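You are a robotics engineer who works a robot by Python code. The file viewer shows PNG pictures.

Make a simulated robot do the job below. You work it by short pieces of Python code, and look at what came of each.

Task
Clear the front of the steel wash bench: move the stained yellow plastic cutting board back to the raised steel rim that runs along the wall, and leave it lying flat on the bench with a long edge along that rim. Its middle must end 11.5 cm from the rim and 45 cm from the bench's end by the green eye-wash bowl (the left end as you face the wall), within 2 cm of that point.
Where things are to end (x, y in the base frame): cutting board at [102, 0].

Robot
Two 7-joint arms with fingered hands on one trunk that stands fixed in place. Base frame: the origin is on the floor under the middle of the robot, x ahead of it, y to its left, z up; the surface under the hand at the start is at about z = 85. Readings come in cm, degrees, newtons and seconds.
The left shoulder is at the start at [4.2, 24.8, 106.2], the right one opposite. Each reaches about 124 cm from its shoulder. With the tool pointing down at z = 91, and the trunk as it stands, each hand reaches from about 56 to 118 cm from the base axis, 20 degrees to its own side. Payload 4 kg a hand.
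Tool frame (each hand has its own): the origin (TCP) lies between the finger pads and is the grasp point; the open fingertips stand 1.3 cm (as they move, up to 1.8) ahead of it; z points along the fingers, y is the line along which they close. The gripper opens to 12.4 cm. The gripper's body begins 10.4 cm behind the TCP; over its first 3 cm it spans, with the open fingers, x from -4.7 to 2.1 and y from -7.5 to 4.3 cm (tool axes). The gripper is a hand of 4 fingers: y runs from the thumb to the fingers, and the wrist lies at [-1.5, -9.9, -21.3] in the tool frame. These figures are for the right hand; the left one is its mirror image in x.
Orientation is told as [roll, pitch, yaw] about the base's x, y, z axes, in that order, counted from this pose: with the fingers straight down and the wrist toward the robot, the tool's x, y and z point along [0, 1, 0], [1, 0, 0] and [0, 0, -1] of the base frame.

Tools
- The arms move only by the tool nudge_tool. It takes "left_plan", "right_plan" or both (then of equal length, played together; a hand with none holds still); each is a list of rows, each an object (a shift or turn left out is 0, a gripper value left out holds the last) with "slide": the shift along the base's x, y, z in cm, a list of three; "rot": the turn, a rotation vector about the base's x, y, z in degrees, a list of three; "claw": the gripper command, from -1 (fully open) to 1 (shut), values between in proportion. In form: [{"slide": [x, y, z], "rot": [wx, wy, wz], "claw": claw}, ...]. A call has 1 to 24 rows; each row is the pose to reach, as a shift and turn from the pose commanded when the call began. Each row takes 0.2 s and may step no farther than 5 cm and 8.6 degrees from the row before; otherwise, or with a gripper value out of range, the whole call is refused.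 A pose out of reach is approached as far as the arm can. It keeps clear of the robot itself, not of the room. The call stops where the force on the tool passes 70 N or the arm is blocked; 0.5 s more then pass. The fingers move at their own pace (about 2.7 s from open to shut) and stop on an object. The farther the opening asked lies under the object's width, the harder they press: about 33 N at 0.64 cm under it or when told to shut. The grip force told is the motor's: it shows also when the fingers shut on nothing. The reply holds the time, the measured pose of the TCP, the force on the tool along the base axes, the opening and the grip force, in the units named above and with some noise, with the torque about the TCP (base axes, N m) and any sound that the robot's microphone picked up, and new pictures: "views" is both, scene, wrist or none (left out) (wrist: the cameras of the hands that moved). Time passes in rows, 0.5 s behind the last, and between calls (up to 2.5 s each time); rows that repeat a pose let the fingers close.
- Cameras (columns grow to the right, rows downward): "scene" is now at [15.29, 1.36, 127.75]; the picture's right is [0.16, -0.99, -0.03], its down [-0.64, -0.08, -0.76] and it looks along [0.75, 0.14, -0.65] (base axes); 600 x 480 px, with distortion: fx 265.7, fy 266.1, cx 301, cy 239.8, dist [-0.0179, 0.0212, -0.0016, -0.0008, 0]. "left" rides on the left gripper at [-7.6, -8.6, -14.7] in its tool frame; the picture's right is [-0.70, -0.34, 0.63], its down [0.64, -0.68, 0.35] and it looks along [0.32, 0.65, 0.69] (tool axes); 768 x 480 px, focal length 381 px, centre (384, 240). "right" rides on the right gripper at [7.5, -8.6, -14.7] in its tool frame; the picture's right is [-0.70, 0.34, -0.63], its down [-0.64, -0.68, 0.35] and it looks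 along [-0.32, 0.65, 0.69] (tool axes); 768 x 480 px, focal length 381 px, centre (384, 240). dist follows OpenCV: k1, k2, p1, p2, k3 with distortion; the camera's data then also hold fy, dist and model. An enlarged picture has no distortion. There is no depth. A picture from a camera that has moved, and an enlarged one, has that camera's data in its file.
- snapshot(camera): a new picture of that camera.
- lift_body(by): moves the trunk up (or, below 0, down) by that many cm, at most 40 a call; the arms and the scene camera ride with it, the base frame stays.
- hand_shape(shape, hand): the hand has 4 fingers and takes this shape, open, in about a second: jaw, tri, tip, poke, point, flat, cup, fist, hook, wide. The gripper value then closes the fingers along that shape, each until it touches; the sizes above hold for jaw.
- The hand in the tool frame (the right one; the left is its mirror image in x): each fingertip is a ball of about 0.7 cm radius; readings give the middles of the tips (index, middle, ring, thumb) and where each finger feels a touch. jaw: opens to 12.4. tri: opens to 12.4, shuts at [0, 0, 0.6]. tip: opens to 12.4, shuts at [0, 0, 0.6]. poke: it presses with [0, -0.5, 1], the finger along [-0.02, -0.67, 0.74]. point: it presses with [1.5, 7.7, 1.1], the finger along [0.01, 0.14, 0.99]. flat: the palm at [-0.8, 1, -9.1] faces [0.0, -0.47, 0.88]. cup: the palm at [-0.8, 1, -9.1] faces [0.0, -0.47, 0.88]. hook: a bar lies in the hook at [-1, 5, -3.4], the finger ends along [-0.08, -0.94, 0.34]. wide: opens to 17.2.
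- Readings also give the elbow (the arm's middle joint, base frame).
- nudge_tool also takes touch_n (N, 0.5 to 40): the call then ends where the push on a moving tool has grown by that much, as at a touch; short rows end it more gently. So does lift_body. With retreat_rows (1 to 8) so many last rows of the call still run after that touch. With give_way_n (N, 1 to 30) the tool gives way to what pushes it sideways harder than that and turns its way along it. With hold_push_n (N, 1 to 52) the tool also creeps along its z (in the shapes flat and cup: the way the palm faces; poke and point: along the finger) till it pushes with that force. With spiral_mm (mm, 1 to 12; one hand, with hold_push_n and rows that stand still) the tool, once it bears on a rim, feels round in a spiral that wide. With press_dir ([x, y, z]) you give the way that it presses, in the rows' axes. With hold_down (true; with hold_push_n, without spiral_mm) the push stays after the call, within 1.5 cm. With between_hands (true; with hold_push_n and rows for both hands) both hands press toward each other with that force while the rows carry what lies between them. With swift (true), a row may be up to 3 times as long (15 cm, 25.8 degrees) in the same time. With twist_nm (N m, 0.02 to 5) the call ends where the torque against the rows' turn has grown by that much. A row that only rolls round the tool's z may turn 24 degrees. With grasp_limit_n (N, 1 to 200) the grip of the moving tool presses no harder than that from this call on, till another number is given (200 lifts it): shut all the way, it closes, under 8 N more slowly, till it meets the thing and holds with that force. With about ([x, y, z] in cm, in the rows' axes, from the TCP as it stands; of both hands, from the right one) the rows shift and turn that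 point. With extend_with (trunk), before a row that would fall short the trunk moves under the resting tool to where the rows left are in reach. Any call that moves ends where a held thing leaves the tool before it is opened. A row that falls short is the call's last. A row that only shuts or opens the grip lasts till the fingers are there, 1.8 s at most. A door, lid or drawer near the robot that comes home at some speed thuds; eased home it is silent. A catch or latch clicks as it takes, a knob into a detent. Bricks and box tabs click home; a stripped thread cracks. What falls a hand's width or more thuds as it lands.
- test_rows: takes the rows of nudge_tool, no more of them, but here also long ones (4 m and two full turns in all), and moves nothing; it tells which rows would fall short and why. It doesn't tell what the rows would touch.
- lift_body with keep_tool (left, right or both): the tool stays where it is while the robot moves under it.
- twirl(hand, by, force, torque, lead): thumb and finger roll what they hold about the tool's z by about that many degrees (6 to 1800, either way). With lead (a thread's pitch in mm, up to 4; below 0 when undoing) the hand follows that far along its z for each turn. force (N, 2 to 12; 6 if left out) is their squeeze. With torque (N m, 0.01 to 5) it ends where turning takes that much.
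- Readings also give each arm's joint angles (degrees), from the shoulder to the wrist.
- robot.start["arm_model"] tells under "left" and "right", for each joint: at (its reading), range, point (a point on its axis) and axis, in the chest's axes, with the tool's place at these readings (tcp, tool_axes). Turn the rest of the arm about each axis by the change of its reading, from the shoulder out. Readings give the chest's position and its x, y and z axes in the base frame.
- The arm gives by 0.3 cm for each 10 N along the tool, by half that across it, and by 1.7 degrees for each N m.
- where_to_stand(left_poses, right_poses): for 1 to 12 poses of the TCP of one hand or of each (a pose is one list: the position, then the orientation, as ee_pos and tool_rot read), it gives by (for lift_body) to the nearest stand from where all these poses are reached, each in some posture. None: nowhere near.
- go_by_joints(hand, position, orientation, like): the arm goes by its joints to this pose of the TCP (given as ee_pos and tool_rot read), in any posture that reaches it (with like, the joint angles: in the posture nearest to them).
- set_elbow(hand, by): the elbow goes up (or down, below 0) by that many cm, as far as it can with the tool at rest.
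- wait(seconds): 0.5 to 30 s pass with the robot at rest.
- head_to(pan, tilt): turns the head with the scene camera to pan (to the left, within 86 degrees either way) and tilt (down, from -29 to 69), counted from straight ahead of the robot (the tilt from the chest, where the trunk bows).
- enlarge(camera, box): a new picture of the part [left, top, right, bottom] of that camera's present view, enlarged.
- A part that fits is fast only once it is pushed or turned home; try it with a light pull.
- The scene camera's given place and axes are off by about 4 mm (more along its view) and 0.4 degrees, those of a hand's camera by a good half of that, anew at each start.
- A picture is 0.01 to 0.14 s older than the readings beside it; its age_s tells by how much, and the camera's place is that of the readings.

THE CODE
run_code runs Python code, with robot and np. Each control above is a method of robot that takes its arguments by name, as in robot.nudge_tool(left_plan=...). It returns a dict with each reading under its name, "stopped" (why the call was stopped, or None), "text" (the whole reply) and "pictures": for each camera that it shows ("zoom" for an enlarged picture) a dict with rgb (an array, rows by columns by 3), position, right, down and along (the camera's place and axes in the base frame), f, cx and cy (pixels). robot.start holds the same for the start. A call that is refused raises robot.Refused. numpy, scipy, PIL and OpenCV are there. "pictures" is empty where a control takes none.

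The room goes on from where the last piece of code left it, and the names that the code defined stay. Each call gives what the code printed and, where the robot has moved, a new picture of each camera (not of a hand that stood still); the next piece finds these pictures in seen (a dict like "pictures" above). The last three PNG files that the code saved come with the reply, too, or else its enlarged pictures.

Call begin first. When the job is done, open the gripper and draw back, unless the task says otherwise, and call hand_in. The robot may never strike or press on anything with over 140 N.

Request:
begin()

```text
The code runs in /workdir/runs/start0.
clock: 0.0
left_ee_pos: [68.08, 16.32, 111.25]
left_tool_rot: [0.2, 0.0, 0.0]
left_force: [-0.1, -0.5, -0.5]
left_ft_torque: [-0.01, -0.02, 0.01]
left_grip_width: 12.36
left_grasp_force: 0.2
left_shape: jaw
left_fingertips: [[-0.79, 6.94, 0.53], [0.88, 6.99, 0.48], [2.69, 7.06, 0.02], [-0.03, -6.94, 0.07]]
left_joint angles: [89.7, 35.8, -43.9, 114.8, 60.2, -115.6, 56.9]
left_elbow: [47.99, 53.23, 101.79]
right_ee_pos: [57.41, -26.57, 107.32]
right_tool_rot: [0.0, 0.0, 0.0]
right_force: [0.3, -0.1, 0.4]
right_ft_torque: [0.01, -0.01, 0.01]
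right_grip_width: 12.39
right_grasp_force: 0.1
right_shape: jaw
right_fingertips: [[0.83, 6.89, 0.54], [-0.9, 6.91, 0.57], [-2.65, 7.06, 0.0], [-0.06, -6.9, 0.07]]
right_joint angles: [80.3, 50.3, -33.7, 130.5, 68.8, -115.5, 58.4]
right_elbow: [38.04, -63.4, 97.96]
trunk travel left (down, up): [-22.5, 25.3]
chest position: [0.79, 0.01, 106.48]
chest axes: [[0.9874, 0.0001, -0.1583], [0.0, 1.0, 0.0008], [0.1583, -0.0008, 0.9874]]
head pan, tilt: [9.3, 31.5]
at 0 s; pictures: scene, right, left
```

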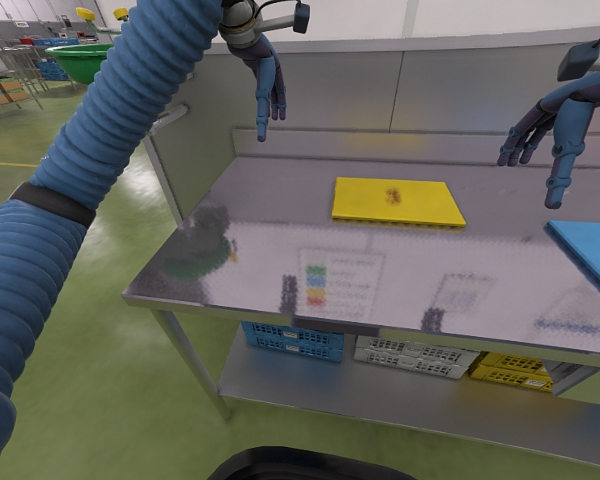

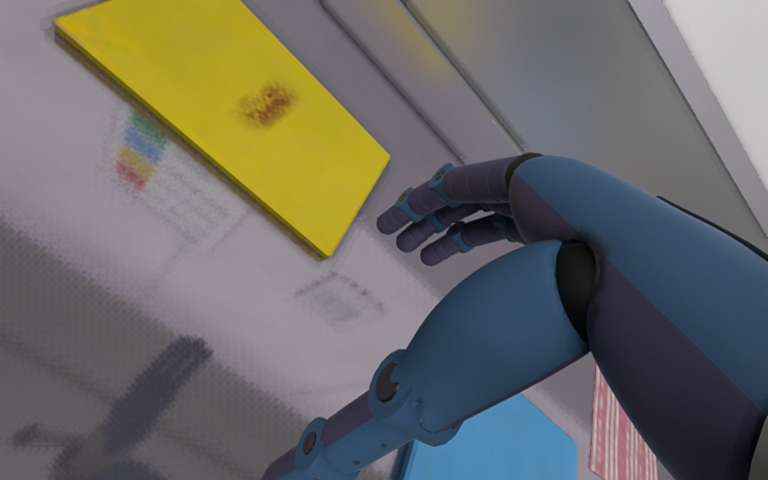

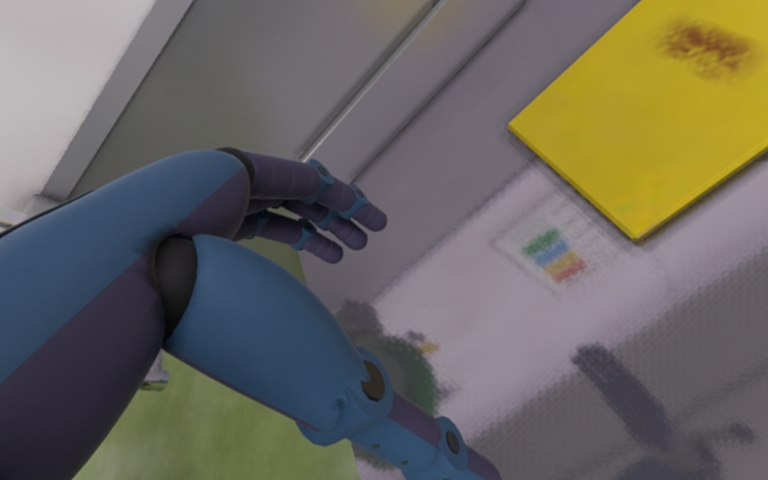

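```python
from PIL import Image
print(robot.start.keys())
for k,p in robot.start['pictures'].items():
    print(k,{a:b for a,b in p.items() if a!='rgb'})
    Image.fromarray(p['rgb']).save(f'start_{k}.png')
print(robot.start['arm_model'])
z=robot.enlarge(camera='scene',box=[300,120,500,260])
print({a:b for a,b in z['pictures']['zoom'].items() if a!='rgb'}, z['pictures']['zoom']['rgb'].shape)
Z1=z['pictures']['zoom']
Image.fromarray(Z1['rgb']).save('z1.png')
```

```text
dict_keys(['stopped', 'text', 'clock', 'left_ee_pos', 'left_tool_rot', 'left_force', 'left_ft_torque', 'left_grip_width', 'left_grasp_force', 'left_shape', 'left_fingertips', 'left_joint angles', 'left_elbow', 'right_ee_pos', 'right_tool_rot', 'right_force', 'right_ft_torque', 'right_grip_width', 'right_grasp_force', 'right_shape', 'right_fingertips', 'right_joint angles', 'right_elbow', 'trunk travel left (down, up)', 'chest position', 'chest axes', 'head pan, tilt', 'pictures', 'arm_model'])
scene {'position': array([ 15.29,   1.36, 127.75]), 'right': array([ 0.1593, -0.9869, -0.0263]), 'down': array([-0.6438, -0.0836, -0.7606]), 'along': array([ 0.7484,  0.1381, -0.6487]), 'f': 265.7, 'cx': 301.0, 'cy': 239.8, 'fy': 266.1, 'dist': array([-0.0179,  0.0212, -0.0016, -0.0008,  0.    ]), 'model': 'radial', 'age_s': 0.048}
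right {'position': array([ 48.96, -18.99, 122.03]), 'right': array([ 0.337 , -0.6968,  0.6332]), 'down': array([-0.682 , -0.6443, -0.346 ]), 'along': array([ 0.649 , -0.3152, -0.6924]), 'f': 381.4, 'cx': 384.0, 'cy': 240.0, 'age_s': 0.051}
left {'position': array([ 59.28,   8.83, 126.03]), 'right': array([-0.3378, -0.6949, -0.6348]), 'down': array([-0.6836,  0.6447, -0.3421]), 'along': array([ 0.647 ,  0.3185, -0.6928]), 'f': 381.4, 'cx': 384.0, 'cy': 240.0, 'age_s': 0.03}
{'left': {'at': [89.66, 35.77, -43.9, 114.82, 60.16, -115.59, 56.86], 'range': [[-66.0, 170.0], [-23.0, 147.0], [-147.0, 147.0], [2.0, 144.0], [-164.0, 164.0], [-115.0, 115.0], [-172.0, 172.0]], 'point': [[3.4, 16.36, 0.12], [3.4, 24.89, 0.11], [16.06, 34.01, 0.1], [47.08, 53.23, 2.7], [50.82, 42.7, 13.86], [51.72, 18.04, 35.22], [55.71, 18.04, 31.43]], 'axis': [[-0.0001, -1.0, 0.0008], [0.0006, 0.0008, 1.0], [-0.8114, -0.5844, 0.0009], [0.4207, -0.5852, -0.6933], [-0.0277, 0.7555, -0.6545], [-0.5772, -0.5467, -0.6066], [-0.7241, -0.0007, 0.6897]], 'slides': [False, False, False, False, False, False, False], 'tcp': [64.98, 16.55, 15.8], 'tool_axes': [[-0.0005, 1.0, 0.0005], [0.9866, 0.0004, 0.1632], [0.1632, 0.0006, -0.9866]]}, 'right': {'at': [80.3, 50.28, -33.71, 130.47, 68.76, -115.52, 58.43], 'range': [[-66.0, 170.0], [-23.0, 147.0], [-147.0, 147.0], [2.0, 144.0], [-164.0, 164.0], [-115.0, 115.0], [-172.0, 172.0]], 'point': [[3.4, -16.19, 0.15], [3.4, -24.72, 0.15], [13.23, -36.72, -1.47], [38.21, -63.43, -2.5], [41.51, -52.91, 8.8], [41.99, -27.79, 29.64], [45.97, -27.8, 25.85]], 'axis': [[-0.0001, -1.0, 0.0008], [-0.1633, -0.0007, -0.9866], [0.6304, -0.7693, -0.1037], [-0.5407, -0.531, 0.6524], [0.0146, 0.7695, 0.6385], [0.588, -0.5231, 0.617], [0.7235, -0.0009, -0.6903]], 'slides': [False, False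, False, False, False, False, False], 'tcp': [55.23, -26.31, 10.21], 'tool_axes': [[0.0002, 1.0, -0.0011], [0.9867, -0.0001, 0.1624], [0.1624, -0.0011, -0.9867]]}}
{'position': array([ 15.29,   1.36, 127.75]), 'right': array([ 0.1593, -0.9869, -0.0263]), 'down': array([-0.6438, -0.0836, -0.7606]), 'along': array([ 0.7484,  0.1381, -0.6487]), 'f': 792.8, 'cx': 2.8, 'cy': 387.4, 'age_s': 0.048} (479, 600, 3)
at 0 s; pictures: start_right.png, start_left.png, z1.png
```

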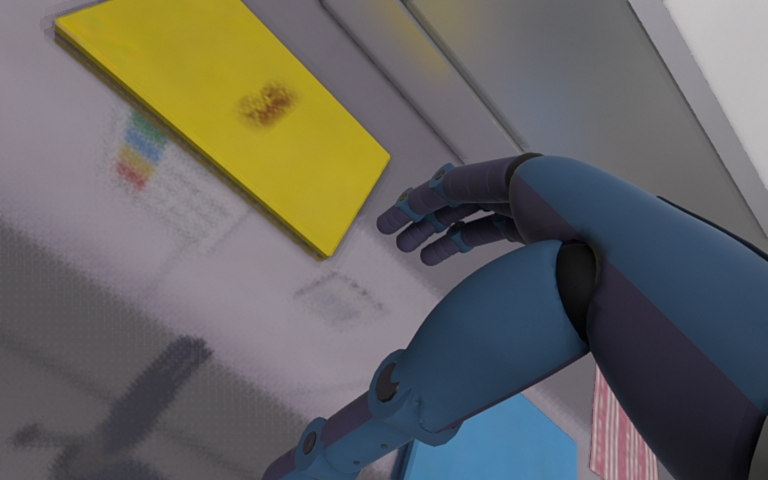

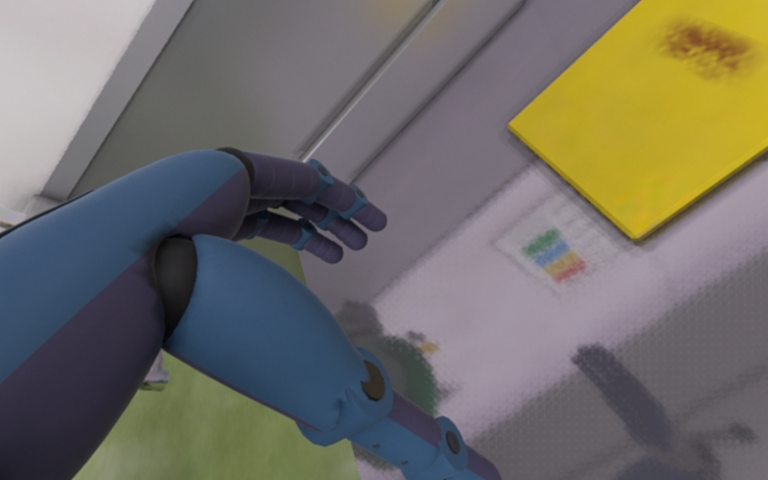

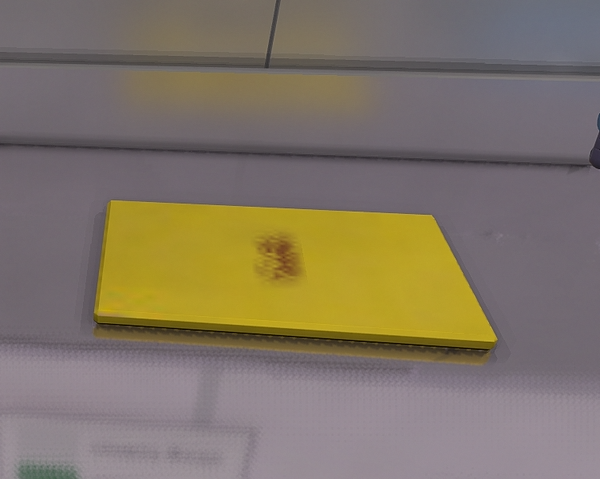

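```python
import cv2
def ray(p,u,v):
    if 'dist' in p and p.get('dist') is not None:
        K=np.array([[p['f'],0,p['cx']],[0,p.get('fy',p['f']),p['cy']],[0,0,1]])
        x,y=cv2.undistortPoints(np.array([[[u,v]]],float),K,np.array(p['dist'],float))[0,0]
    else:
        x=(u-p['cx'])/p['f'];y=(v-p['cy'])/p.get('fy',p['f'])
    d=x*np.array(p['right'])+y*np.array(p['down'])+np.array(p['along'])
    return np.array(p['position'],float),d/np.linalg.norm(d)
def onz(p,u,v,z):
    o,d=ray(p,u,v);return o+d*(z-o[2])/d[2]
def tri(*obs):
    A=np.zeros((3,3));b=np.zeros(3)
    for p,u,v in obs:
        o,d=ray(p,u,v);M=np.eye(3)-np.outer(d,d);A+=M;b+=M@o
    X=np.linalg.solve(A,b)
    res=[np.linalg.norm(np.cross(X-ray(*ob)[0],ray(*ob)[1])) for ob in obs]
    return X.round(2),np.round(res,2)
def proj(p,X):
    d=np.array(X,float)-p['position']
    x,y,z=d@p['right'],d@p['down'],d@p['along']
    if p.get('dist') is not None:
        K=np.array([[p['f'],0,p['cx']],[0,p.get('fy',p['f']),p['cy']],[0,0,1]])
        return cv2.projectPoints(np.array([[x,y,z]]),np.zeros(3),np.zeros(3),K,np.array(p['dist'],float))[0][0,0]
    return np.array([p['cx']+p['f']*x/z,p['cy']+p['f']*y/z])
S=robot.start['pictures']
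print('near left',tri((Z1,95,315),(S['right'],55,24),(S['left'],637,234)))
print('near right',tri((Z1,497,340),(S['right'],326,254)))
print('far right',tri((Z1,432,215),(S['right'],390,155)))
print('far left',tri((Z1,109,200),(S['left'],509,124)))
for n,uv in dict(rimL=(0,144),rimR=(560,164)).items(): print(n,onz(Z1,*uv,85))
for n,uv in dict(backleft=(236,156),frontleft=(123,294),frontR=(595,349),blue=(547,222),blue2=(598,278)).items(): print(n,onz(S['scene'],*uv,85))
r=robot.head_to(pan=-25,tilt=31.5)
```

```text
near left (array([74.84,  3.49, 85.87]), array([0.14, 0.1 , 0.23]))
near right (array([ 73.74, -29.41,  87.06]), array([0.33, 0.33]))
far right (array([ 95.71, -29.7 ,  86.8 ]), array([0.15, 0.15]))
far left (array([96.53,  3.59, 86.13]), array([0.03, 0.03]))
rimL [112.66530542  18.58509472  85.        ]
rimR [113.6339725  -48.85738832  85.        ]
backleft [112.12291381  44.4545224   85.        ]
frontleft [42.9545083  43.93656449 85.        ]
frontR [ 43.87309911 -40.89553873  85.        ]
blue [ 79.65631968 -51.57231615  85.        ]
blue2 [ 60.45810905 -51.21893833  85.        ]
at 1 s; pictures: scene
```

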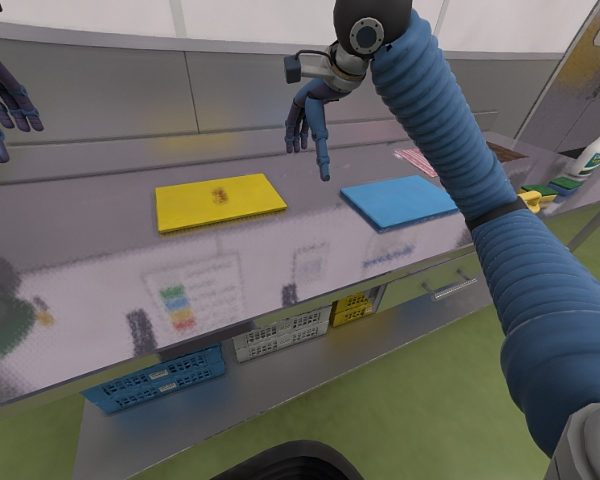

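```python
from scipy.spatial.transform import Rotation as R
def rows(sl,rot=(0,0,0),n=None,step=3.0,claw=None):
    sl=np.array(sl,float);rot=np.array(rot,float)
    if n is None: n=int(max(1,np.ceil(np.linalg.norm(sl)/step),np.ceil(np.linalg.norm(rot)/6)))
    out=[]
    for i in range(1,n+1):
        d={'slide':(sl*i/n).tolist(),'rot':(rot*i/n).tolist()}
        if claw is not None:d['claw']=claw
        out.append(d)
    return out
def show(r,h='right'):
    print('stopped',r['stopped'])
    for k in r:
        if k.startswith(h) or k in('chest position','clock'): print(' ',k,r[k])
print(robot.test_rows(right_plan=[{'slide':[27.6,13.6,-13]},{'slide':[27.6,13.6,-20]},{'slide':[44.6,26.6,-20]}])['text'])
robot.head_to(pan=0,tilt=28)
r=robot.nudge_tool(right_plan=rows([27.6,13.6,-12.3],step=2.5))
print(r['text'])
```

```text
every row is in reach
right fingertips at the last pose, as now bent (base frame): [[108.9, 1.0, 87.0], [108.9, -0.7, 87.0], [109.0, -2.4, 87.5], [95.1, 0.2, 87.4]]
clock: 6.6
left_ee_pos: [68.16, 16.52, 111.34]
left_tool_rot: [0.2, 0.1, 0.0]
left_force: [0.2, 0.8, 0.1]
left_ft_torque: [0.03, 0.01, -0.02]
left_grip_width: 12.36
left_grasp_force: 0.1
left_shape: jaw
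left_fingertips: [[-0.79, 6.94, 0.53], [0.88, 6.99, 0.48], [2.69, 7.06, 0.02], [-0.03, -6.94, 0.07]]
left_joint angles: [89.5, 35.8, -43.9, 115.0, 60.2, -115.6, 56.9]
left_elbow: [47.36, 53.23, 102.08]
right_ee_pos: [85.0, -12.92, 95.22]
right_tool_rot: [0.0, 0.0, 0.0]
right_force: [0.3, -0.6, -1.3]
right_ft_torque: [-0.02, 0.02, 0.03]
right_grip_width: 12.39
right_grasp_force: 0.0
right_shape: jaw
right_fingertips: [[0.83, 6.89, 0.54], [-0.9, 6.91, 0.57], [-2.65, 7.06, 0.0], [-0.06, -6.9, 0.07]]
right_joint angles: [87.7, 33.8, -62.3, 96.8, 51.5, -91.0, 52.9]
right_elbow: [48.67, -51.08, 99.27]
right joints allow a turn about the tool's z of: [140.0, -200.0]
trunk travel left (down, up): [-22.5, 25.3]
chest position: [0.8, 0.09, 106.82]
chest axes: [[0.9875, 0.0, -0.1575], [-0.0001, 1.0, -0.0002], [0.1575, 0.0002, 0.9875]]
head pan, tilt: [0.1, 28.1]
at 7 s; pictures: scene, right
```

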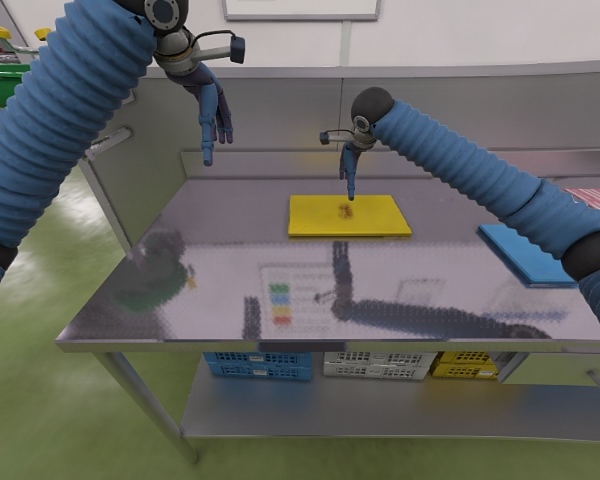

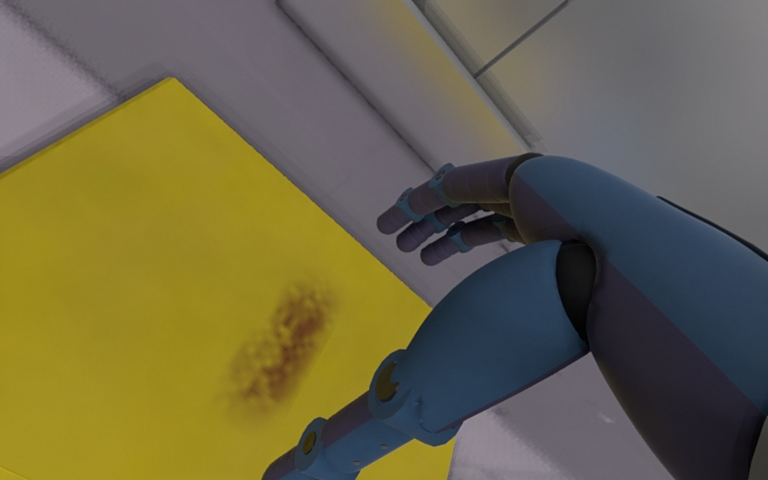

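```python
P1=seen
print(tri((P1['right'],173,77),(S['left'],509,124),(Z1,109,200)))
r=robot.nudge_tool(right_plan=rows([0,0,-5.5],rot=[0,-2,0],step=2))
show(r)
r=robot.nudge_tool(right_plan=rows([0,0,-3.2],step=0.25),touch_n=4)
show(r)
r=robot.wait(seconds=0.5);show(r)
```

```text
(array([96.3 ,  3.62, 86.3 ]), array([0.05, 0.07, 0.06]))
stopped None
  clock 7.6
  right_ee_pos [85.02, -12.77, 89.69]
  right_tool_rot [0.0, -1.8, -0.1]
  right_force [0.5, 0.0, 0.5]
  right_ft_torque [-0.02, 0.02, 0.0]
  right_grip_width 12.39
  right_grasp_force 0.0
  right_shape jaw
  right_fingertips [[0.83, 6.89, 0.54], [-0.9, 6.91, 0.57], [-2.65, 7.06, 0.0], [-0.06, -6.9, 0.07]]
  right_joint angles [84.4, 35.0, -64.3, 99.0, 47.4, -87.0, 55.0]
  right_elbow [47.62, -51.98, 96.68]
  right joints allow a turn about the tool's z of [140.0, -210.0]
  chest position [0.94, 0.06, 106.62]
stopped stopped in row 11 (right hand): the force on the tool changed by as much as was asked; the commanded pose now lies on the row's line, as far along as the tool got
  clock 10.4
  right_ee_pos [84.91, -12.69, 87.62]
  right_tool_rot [0.0, -1.8, -0.1]
  right_force [0.8, -0.5, 0.1]
  right_ft_torque [-0.03, 0.01, 0.0]
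  right_grip_width 12.4
  right_grasp_force 0.1
  right_shape jaw
  right_fingertips [[0.83, 6.89, 0.54], [-0.9, 6.91, 0.57], [-2.65, 7.06, 0.0], [-0.06, -6.9, 0.07]]
  right_touch [None, None, None, [0.0, -6.94, 0.9]]
  right_joint angles [82.8, 35.1, -64.5, 99.2, 46.1, -86.0, 55.3]
  right_elbow [47.23, -52.04, 95.36]
  right joints allow a turn about the tool's z of [140.0, -210.0]
  chest position [0.93, 0.08, 106.62]
stopped None
  clock 10.9
  right_ee_pos [84.91, -12.69, 87.63]
  right_tool_rot [-0.1, -1.7, -0.1]
  right_force [0.3, -0.1, 1.0]
  right_mean force [0.05, -0.23, 1.23]
  right_ft_torque [-0.02, -0.01, 0.02]
  right_grip_width 12.4
  right_grasp_force 0.0
  right_shape jaw
  right_fingertips [[0.83, 6.89, 0.54], [-0.9, 6.91, 0.57], [-2.65, 7.06, 0.0], [-0.06, -6.9, 0.07]]
  right_touch [None, [-1.15, 7.18, 1.35], None, [-0.03, -7.01, 0.85]]
  right_joint angles [82.8, 35.1, -64.5, 99.2, 46.2, -86.0, 55.3]
  right_elbow [47.23, -52.04, 95.36]
  chest position [0.93, 0.08, 106.63]
at 11 s; pictures: scene, right
```

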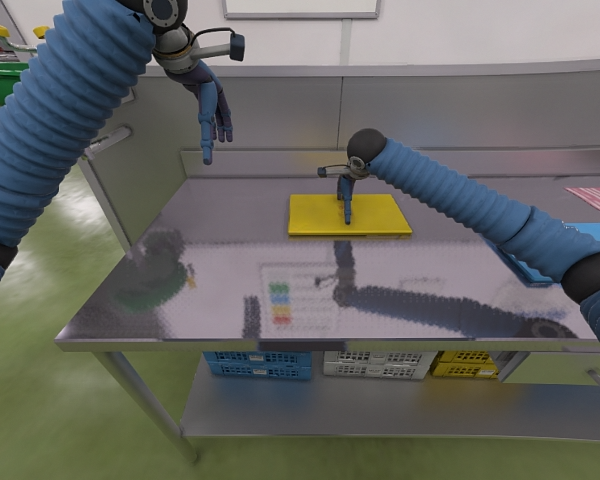

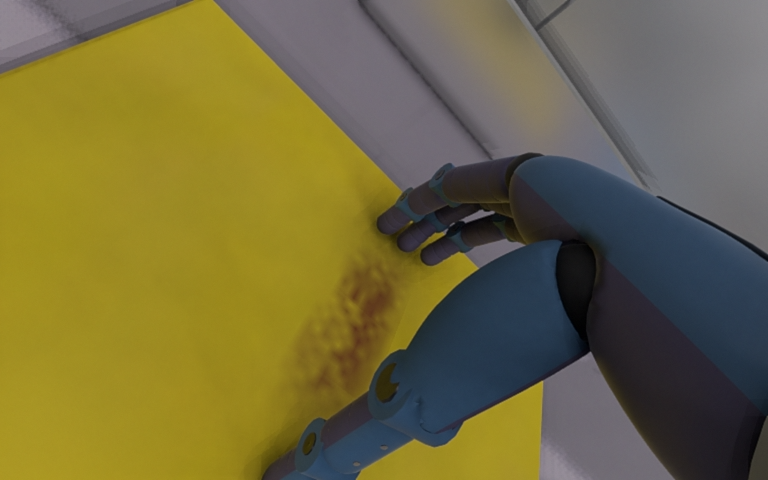

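```python
r=robot.nudge_tool(right_plan=[{'slide':[0,0,0]}]*5,hold_push_n=12,press_dir=[0,0,-1])
show(r)
r=robot.nudge_tool(right_plan=rows([3,3,0],step=0.5),hold_push_n=12,press_dir=[0,0,-1])
print(r['text'])
```

```text
stopped None
  clock 12.3
  right_ee_pos [84.97, -12.59, 87.45]
  right_tool_rot [0.0, -2.9, -0.2]
  right_force [-0.3, 0.0, 10.1]
  right_mean force [0.73, 0.19, 9.25]
  right_ft_torque [-0.08, -0.41, 0.01]
  right_grip_width 10.68
  right_grasp_force 0.0
  right_shape jaw
  right_fingertips [[0.83, 6.89, 0.54], [-0.9, 6.91, 0.57], [-2.65, 7.06, 0.0], [0.04, -7.27, -0.08]]
  right_touch [None, [-1.02, 7.15, 1.2], None, [0.0, -7.41, 0.69]]
  right_joint angles [82.5, 35.3, -64.6, 99.6, 45.1, -85.5, 55.7]
  right_elbow [47.25, -52.27, 95.05]
  right joints allow a turn about the tool's z of [120.0, -210.0]
  chest position [0.89, 0.02, 106.61]
clock: 15.0
left_ee_pos: [68.12, 16.52, 111.36]
left_tool_rot: [0.2, 0.1, 0.0]
left_force: [-0.5, -0.3, 0.7]
left_ft_torque: [0.01, -0.01, 0.07]
left_grip_width: 12.36
left_grasp_force: 0.1
left_shape: jaw
left_fingertips: [[-0.79, 6.94, 0.53], [0.88, 6.99, 0.48], [2.69, 7.06, 0.02], [-0.03, -6.94, 0.07]]
left_joint angles: [89.7, 35.7, -43.9, 114.8, 60.2, -115.7, 56.8]
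left_elbow: [47.93, 53.19, 101.83]
right_ee_pos: [88.03, -9.86, 87.34]
right_tool_rot: [-0.2, -3.1, -0.4]
right_force: [-2.5, -3.3, 12.2]
right_ft_torque: [-0.14, -0.63, -0.17]
right_grip_width: 10.68
right_grasp_force: 0.1
right_shape: jaw
right_fingertips: [[0.83, 6.89, 0.54], [-0.88, 7.0, 0.5], [-2.65, 7.06, 0.0], [0.02, -7.41, -0.17]]
right_touch: [-, [-0.98, 7.24, 1.3], -, [0.0, -7.41, 0.51]]
right_joint angles: [83.3, 30.9, -65.1, 94.1, 43.5, -84.7, 55.0]
right_elbow: [48.98, -48.64, 95.2]
right joints allow a turn about the tool's z of: [130.0, -210.0]
trunk travel left (down, up): [-22.5, 25.3]
chest position: [0.85, 0.02, 106.62]
chest axes: [[0.9875, -0.0001, -0.1579], [0.0001, 1.0, -0.0003], [0.1579, 0.0003, 0.9875]]
head pan, tilt: [0.1, 28.1]
at 15 s; pictures: scene, right
```

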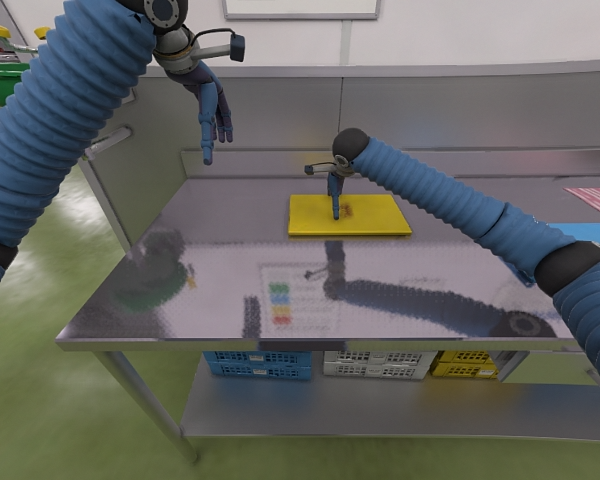

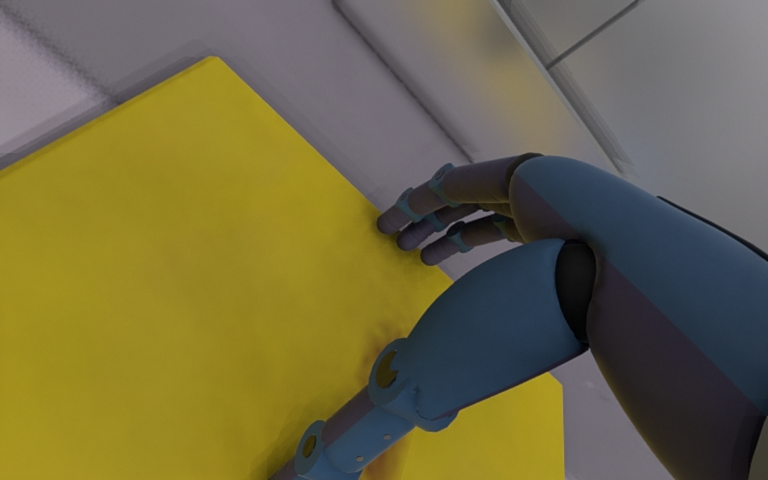

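```python
r=robot.nudge_tool(right_plan=rows([0,0,4],step=1));show(r)
R0=np.array([[0,1,0],[1,0,0],[0,0,-1]],float).T
def Rof(rpy): return R.from_euler('xyz',rpy,degrees=True)
def tips(r,h='right'):
    M=Rof(r[h+'_tool_rot']).as_matrix()@R0
    return (np.array(r[h+'_ee_pos'])+np.array(r[h+'_fingertips'])@M.T).round(2)
def goto(r,pos,rpy,h='right',step=2.5,**kw):
    sl=np.array(pos)-np.array(r[h+'_ee_pos'])
    rv=(Rof(rpy)*Rof(r[h+'_tool_rot']).inv()).as_rotvec(degrees=True)
    return robot.nudge_tool(**{h+'_plan':rows(sl,rv,step=step)},**kw)
r=robot.set_elbow(hand='right',by=5);show(r)
r=goto(r,[85.2,-33.5,91],[0,-1.9,-3.7]);show(r);print(tips(r))
```

```text
stopped None
  clock 18.2
  right_ee_pos [87.9, -9.79, 90.93]
  right_tool_rot [0.0, -1.8, 0.0]
  right_force [1.2, 0.4, -0.4]
  right_ft_torque [0.0, 0.01, -0.02]
  right_grip_width 11.91
  right_grasp_force 0.1
  right_shape jaw
  right_fingertips [[0.83, 6.89, 0.54], [-0.94, 6.94, 0.54], [-2.65, 7.06, 0.0], [0.02, -6.9, 0.07]]
  right_joint angles [85.3, 30.2, -63.5, 93.4, 46.2, -87.4, 53.4]
  right_elbow [49.94, -47.97, 97.05]
  right joints allow a turn about the tool's z of [130.0, -200.0]
  chest position [0.93, 0.06, 106.53]
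stopped None
  clock 19.2
  right_ee_pos [88.05, -9.79, 90.89]
  right_tool_rot [-0.1, -1.8, 0.0]
  right_force [0.2, 1.0, -0.1]
  right_ft_torque [-0.02, 0.03, -0.04]
  right_grip_width 11.91
  right_grasp_force 0.2
  right_shape jaw
  right_fingertips [[0.83, 6.89, 0.54], [-0.94, 6.94, 0.54], [-2.65, 7.06, 0.0], [0.02, -6.9, 0.07]]
  right_joint angles [92.2, 32.5, -73.8, 93.2, 51.8, -82.0, 57.9]
  right_elbow [49.71, -49.84, 102.1]
  chest position [0.82, -0.02, 106.68]
stopped None
  clock 22.0
  right_ee_pos [85.01, -33.65, 90.82]
  right_tool_rot [0.2, -2.0, -3.5]
  right_force [-0.8, 1.5, 1.0]
  right_ft_torque [0.01, -0.04, 0.01]
  right_grip_width 11.91
  right_grasp_force 0.0
  right_shape jaw
  right_fingertips [[0.83, 6.89, 0.54], [-0.94, 6.94, 0.54], [-2.65, 7.06, 0.0], [0.02, -6.9, 0.07]]
  right_joint angles [89.7, 53.6, -70.5, 99.4, 57.6, -75.9, 48.4]
  right_elbow [37.36, -64.75, 102.03]
  right joints allow a turn about the tool's z of [140.0, -200.0]
  chest position [0.92, -0.13, 106.48]
[[ 91.95 -33.24  90.52]
 [ 91.89 -35.01  90.52]
 [ 91.89 -36.73  91.06]
 [ 78.13 -33.21  90.51]]
at 22 s; pictures: scene, right
```

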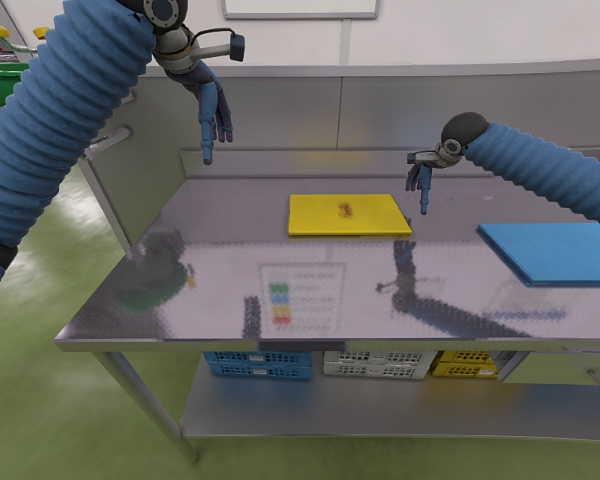

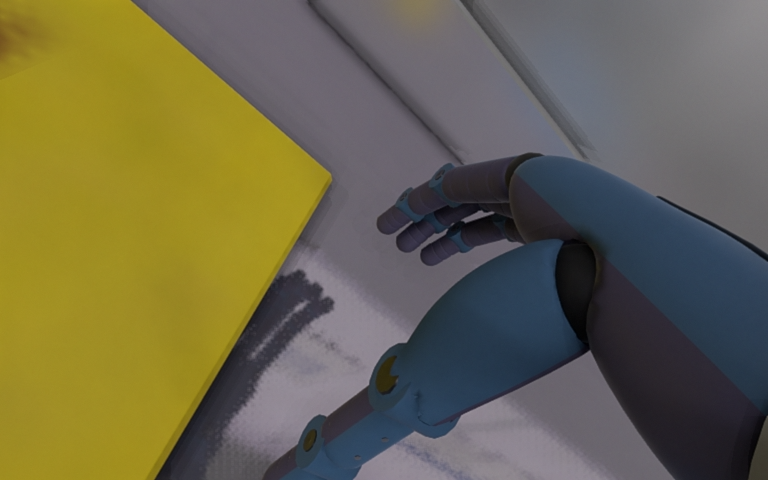

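```python
P2=seen
for uv in [(331,175),(147,478),(133,0)]: print(onz(P2['right'],*uv,86.5))
print(tri((P2['right'],331,175),(S['right'],390,155),(Z1,432,215)))
r=robot.nudge_tool(right_plan=rows([0,0,-3.2],step=1.2))
r=robot.nudge_tool(right_plan=rows([0,0,-2.4],step=0.2),touch_n=3)
show(r);print(tips(r))
```

```text
[ 96.16526331 -29.6582686   86.5       ]
[ 76.9312222  -29.63029602  86.5       ]
[ 96.43875584 -14.71422286  86.5       ]
(array([ 95.77, -29.67,  86.8 ]), array([0.1, 0.1, 0.2]))
stopped stopped in row 11 (right hand): the force on the tool changed by as much as was asked; the commanded pose now lies on the row's line, as far along as the tool got
  clock 25.7
  right_ee_pos [85.17, -33.42, 86.01]
  right_tool_rot [0.2, -2.0, -3.4]
  right_force [-0.5, -0.4, 1.1]
  right_ft_torque [0.02, 0.03, 0.0]
  right_grip_width 12.04
  right_grasp_force 0.1
  right_shape jaw
  right_fingertips [[0.83, 6.89, 0.54], [-0.94, 6.94, 0.54], [-2.65, 7.06, 0.0], [0.02, -6.9, 0.07]]
  right_touch [None, [-1.31, 7.19, 1.34], None, [-0.03, -6.82, 0.8]]
  right_joint angles [87.0, 53.8, -72.1, 99.5, 55.1, -72.7, 49.9]
  right_elbow [37.3, -64.62, 100.37]
  right joints allow a turn about the tool's z of [130.0, -200.0]
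  chest position [0.8, -0.12, 106.5]
[[ 92.11 -33.    85.71]
 [ 92.06 -34.77  85.71]
 [ 92.06 -36.48  86.25]
 [ 78.29 -32.99  85.7 ]]
at 26 s; pictures: scene, right
```

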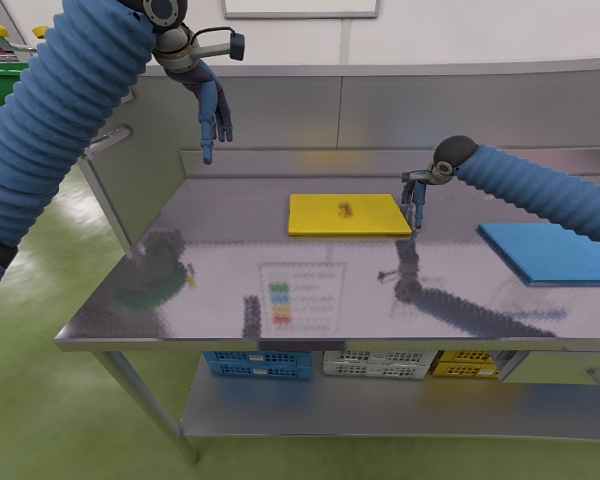

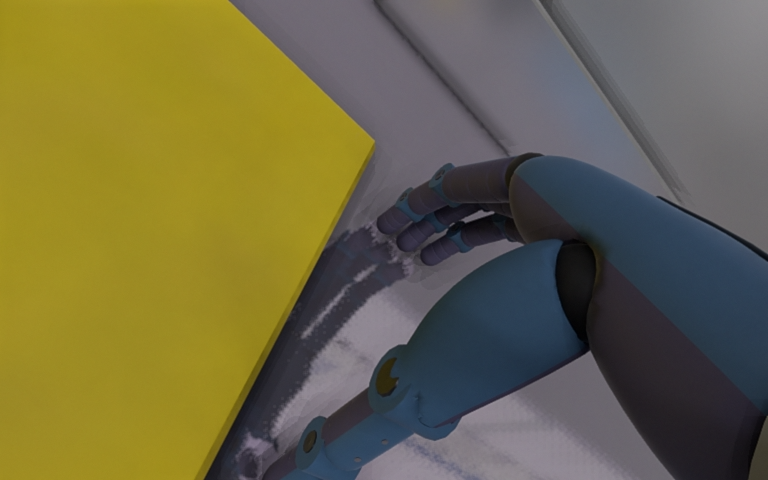

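```python
r=robot.nudge_tool(right_plan=rows([0,0,0.3],n=1))
r=robot.nudge_tool(right_plan=rows([0,6.5,0],step=0.4),touch_n=20)
show(r);print(tips(r))
```

```text
stopped None
  clock 30.2
  right_ee_pos [85.16, -27.2, 86.31]
  right_tool_rot [0.2, -1.9, -3.5]
  right_force [0.3, -2.9, 0.7]
  right_ft_torque [0.03, 0.05, 0.03]
  right_grip_width 11.63
  right_grasp_force 0.0
  right_shape jaw
  right_fingertips [[0.78, 7.02, 0.46], [-0.92, 7.05, 0.49], [-2.65, 7.06, 0.0], [0.14, -6.57, 0.36]]
  right_touch [[1.39, 6.9, 0.16], None, None, [0.84, -6.44, -0.26]]
  right_joint angles [88.1, 49.1, -73.0, 100.5, 53.1, -76.0, 54.6]
  right_elbow [40.71, -61.66, 100.2]
  right joints allow a turn about the tool's z of [130.0, -210.0]
  chest position [0.95, -0.13, 106.34]
[[ 92.23 -26.85  86.09]
 [ 92.15 -28.55  86.05]
 [ 92.04 -30.28  86.53]
 [ 78.63 -26.66  85.73]]
at 30 s; pictures: scene, right
```

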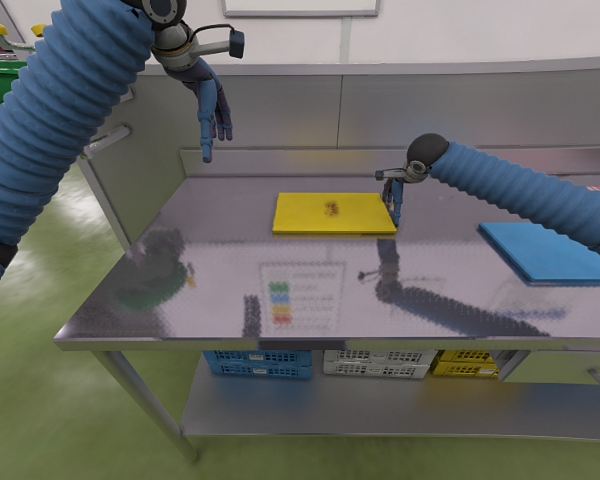

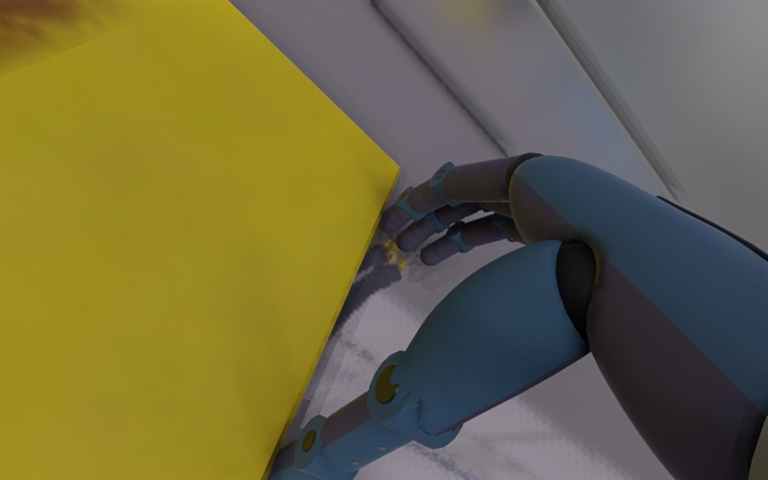

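```python
r=robot.nudge_tool(right_plan=rows([0,8.5,0],step=0.4),touch_n=20)
show(r);print(tips(r))
Z2=robot.enlarge(camera='scene',box=[210,160,400,260])['pictures']['zoom']
Z3=robot.enlarge(camera='scene',box=[30,140,290,370])['pictures']['zoom']
L2=robot.snapshot(camera='left')['pictures']['left']
Image.fromarray(Z2['rgb']).save('z2.png');Image.fromarray(Z3['rgb']).save('z3.png');Image.fromarray(L2['rgb']).save('l2.png')
```

```text
stopped None
  clock 36.9
  right_ee_pos [85.17, -18.55, 86.4]
  right_tool_rot [0.2, -2.0, -3.6]
  right_force [0.2, -2.8, -0.5]
  right_ft_torque [0.01, 0.02, 0.0]
  right_grip_width 11.52
  right_grasp_force 0.1
  right_shape jaw
  right_fingertips [[0.78, 7.02, 0.46], [-0.92, 7.05, 0.49], [-2.65, 7.06, 0.0], [-0.02, -6.92, 0.06]]
  right_touch [[1.42, 7.09, 0.16], None, None, [0.67, -6.87, -0.22]]
  right_joint angles [88.5, 41.8, -73.7, 100.2, 50.0, -80.2, 60.2]
  right_elbow [44.76, -57.03, 99.62]
  right joints allow a turn about the tool's z of [120.0, -210.0]
  chest position [0.85, -0.13, 106.55]
[[ 92.24 -18.21  86.19]
 [ 92.16 -19.91  86.15]
 [ 92.05 -21.64  86.64]
 [ 78.27 -18.14  86.1 ]]
at 37 s; pictures: scene, right, z2.png, z3.png, l2.png
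```

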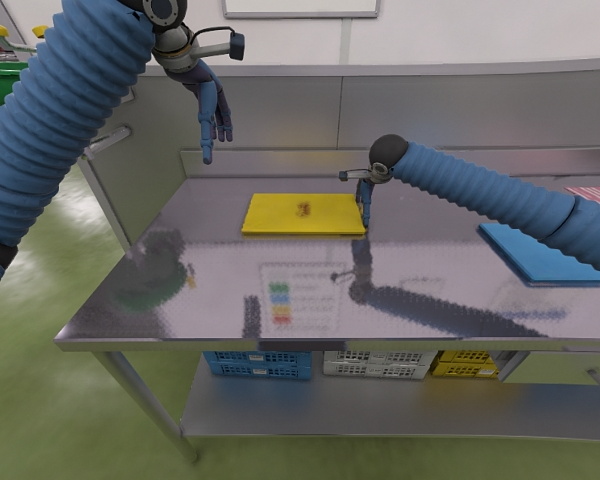

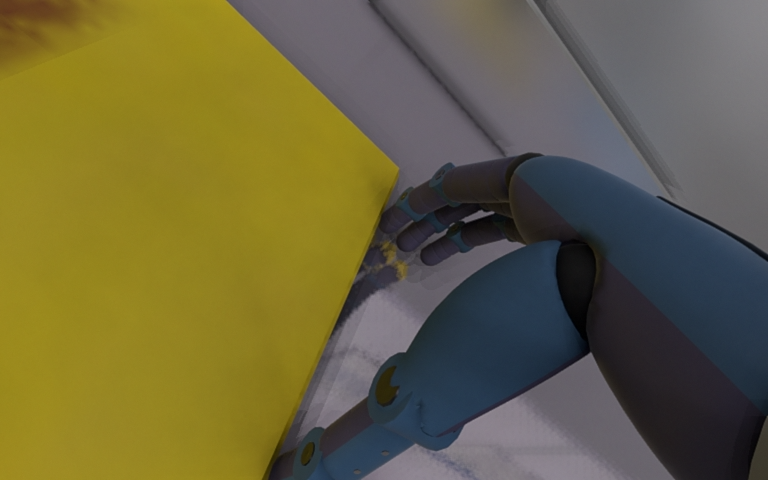

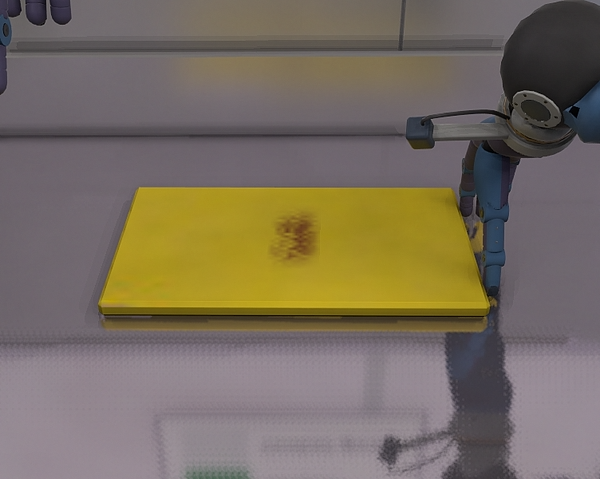

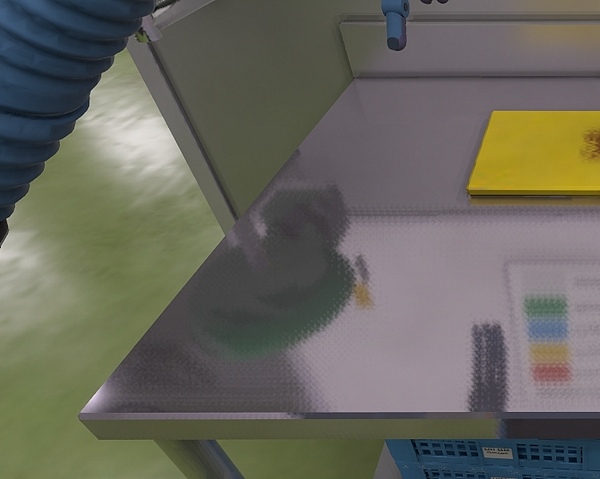

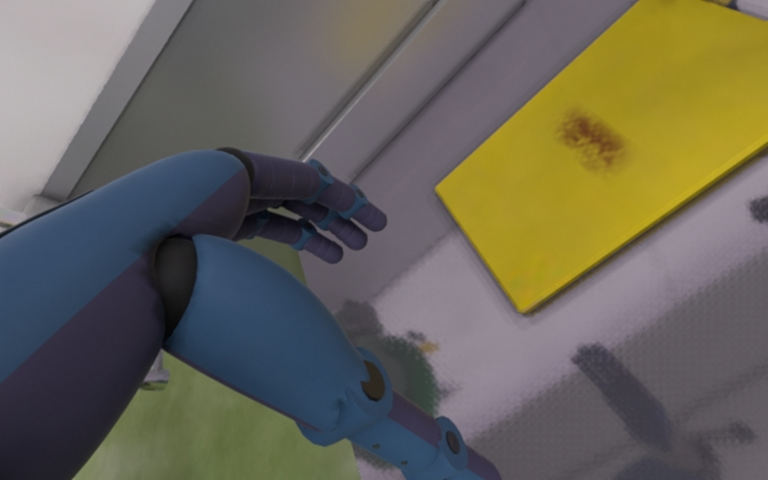

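```python
P3=seen
C=np.array([onz(Z2,*uv,86.55) for uv in [(136,187),(454,189),(489,308),(99,306)]]);print(C.round(2),C.mean(0))
print('left cam',[onz(L2,*uv,86.55).round(2) for uv in [(435,187),(523,311),(640,0),(767,149)]])
print('right cam',[onz(P3['right'],*uv,86.55).round(2) for uv in [(399,168),(229,0),(266,478)]])
print('bench end scene',[onz(Z3,*uv,84.97).round(2) for uv in [(355,78),(79,414),(226,237)]])
print('bench end left',[onz(L2,*uv,84.97).round(2) for uv in [(299,253),(306,285),(353,450),(360,478)]])
print('rim scene',[onz(Z2,*uv,84.97).round(2) for uv in [(0,135),(400,136)]])
print('rim left',[onz(L2,*uv,84.97).round(2) for uv in [(352,181),(526,2)]])
print('rim right',[onz(P3['right'],*uv,84.97).round(2) for uv in [(371,2),(503,152)]])
```

```text
[[ 96.03  16.15  86.55]
 [ 95.57 -17.62  86.55]
 [ 73.92 -17.19  86.55]
 [ 74.2   16.16  86.55]] [84.93072697 -0.62733296 86.55      ]
left cam [array([97.12, 15.96, 86.55]), array([75.28, 16.04, 86.55]), array([ 96.56, -15.59,  86.55]), array([74.29, -8.22, 86.55])]
right cam [array([ 96.08, -17.15,  86.55]), array([96.52, -4.13, 86.55]), array([ 78.09, -17.02,  86.55])]
bench end scene [array([112.05,  44.08,  84.97]), array([42.84, 44.33, 84.97]), array([66.44, 44.05, 84.97])]
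bench end left [array([110.45,  44.71,  84.97]), array([102.72,  45.12,  84.97]), array([74.22, 44.76, 84.97]), array([70.93, 44.87, 84.97])]
rim scene [array([112.84,  35.57,  84.97]), array([112.53, -13.82,  84.97])]
rim left [array([114.13,  27.97,  84.97]), array([113.8 , -11.09,  84.97])]
rim right [array([113.52,  -9.01,  84.97]), array([113.32, -28.54,  84.97])]
at 37 s; pictures: none, as the robot has not moved
```

```python
r=robot.nudge_tool(right_plan=rows([0,0.5,0],step=0.2))
show(r)
r=robot.nudge_tool(right_plan=rows([0,-2,0],step=0.7)+[{'slide':[0,-2,z]} for z in (1,3,5,7)])
r=robot.hand_shape(shape='tip',hand='right');show(r);print(tips(r))
print(robot.where_to_stand(right_poses=[[70.5,0,86.4,0,0,86],[91,0,86.4,0,0,86]])['text'])
sl=np.array([70.5,0,93])-r['right_ee_pos']
print(robot.test_rows(right_plan=[{'slide':sl.tolist(),'rot':[0,0,90]},{'slide':(sl+[0,0,-6.6]).tolist(),'rot':[0,0,90]},{'slide':(sl+[20.5,0,-6.6]).tolist(),'rot':[0,0,90]}])['text'])
```

```text
stopped None
  clock 38.6
  right_ee_pos [85.13, -18.15, 86.4]
  right_tool_rot [0.1, -2.0, -3.6]
  right_force [0.4, -2.6, 1.3]
  right_ft_torque [0.02, 0.0, 0.0]
  right_grip_width 12.09
  right_grasp_force 0.1
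  right_shape jaw
  right_fingertips [[0.81, 6.88, 0.46], [-0.92, 7.05, 0.49], [-2.65, 7.06, 0.0], [-0.02, -6.58, 0.27]]
  right_touch [[1.45, 6.88, 0.15], None, None, [0.76, -6.51, -0.19]]
  right_joint angles [88.4, 41.4, -73.7, 100.2, 49.9, -80.3, 60.4]
  right_elbow [45.02, -56.5, 99.42]
  right joints allow a turn about the tool's z of [120.0, -210.0]
  chest position [0.84, -0.13, 106.55]
stopped None
  clock 41.5
  right_ee_pos [85.25, -19.94, 93.27]
  right_tool_rot [0.2, -2.0, -3.6]
  right_force [-0.4, 0.0, -0.2]
  right_ft_torque [0.0, 0.0, 0.01]
  right_grip_width 12.31
  right_grasp_force 0.1
  right_shape tip
  right_fingertips [[0.09, 6.89, 0.5], [-0.82, -0.71, -5.22], [-2.53, -1.14, -6.03], [0.0, -6.9, 0.08]]
  right_joint angles [91.9, 42.3, -71.0, 99.6, 54.0, -83.6, 57.1]
  right_elbow [44.74, -57.38, 102.64]
  chest position [0.78, 0.05, 106.65]
[[ 92.15 -20.28  93.01]
 [ 84.31 -20.72  98.46]
 [ 83.74 -22.4   99.25]
 [ 78.37 -19.51  92.95]]
by: -10.0
every row is in reach
right fingertips at the last pose, as now bent (base frame): [[91.2, 6.8, 86.2], [91.7, -1.0, 91.7], [93.2, -1.6, 92.4], [90.4, -6.9, 86.1]]
at 42 s; pictures: scene, right
```

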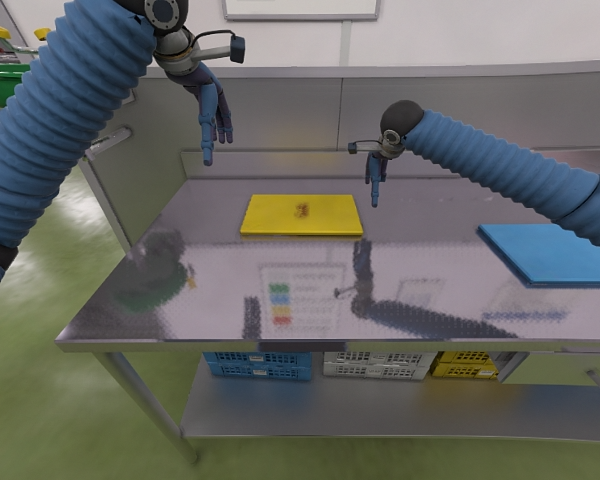

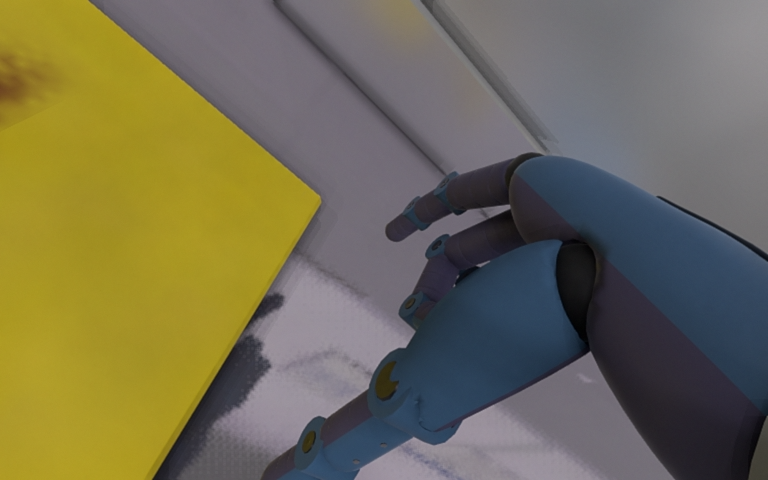

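```python
r=goto(r,[70.8,-0.2,92],[0,-1.8,89.6]);show(r);print(tips(r))
```

```text
stopped None
  clock 46.0
  right_ee_pos [70.67, -0.2, 91.91]
  right_tool_rot [-0.2, -1.9, 89.4]
  right_force [0.4, 0.9, -0.4]
  right_ft_torque [0.01, 0.0, 0.0]
  right_grip_width 12.38
  right_grasp_force 0.1
  right_shape tip
  right_fingertips [[0.09, 6.89, 0.5], [-0.86, -0.74, -5.69], [-2.45, -1.11, -6.73], [0.0, -6.9, 0.08]]
  right_joint angles [87.6, 33.5, -66.3, 101.7, 99.1, -72.8, -24.1]
  right_elbow [48.88, -50.89, 98.44]
  right joints allow a turn about the tool's z of [190.0, -150.0]
  chest position [0.99, 0.01, 106.24]
[[70.65  6.7  91.64]
 [71.5  -1.14 97.58]
 [73.08 -1.56 98.61]
 [70.6  -7.09 91.6 ]]
at 46 s; pictures: scene, right
```

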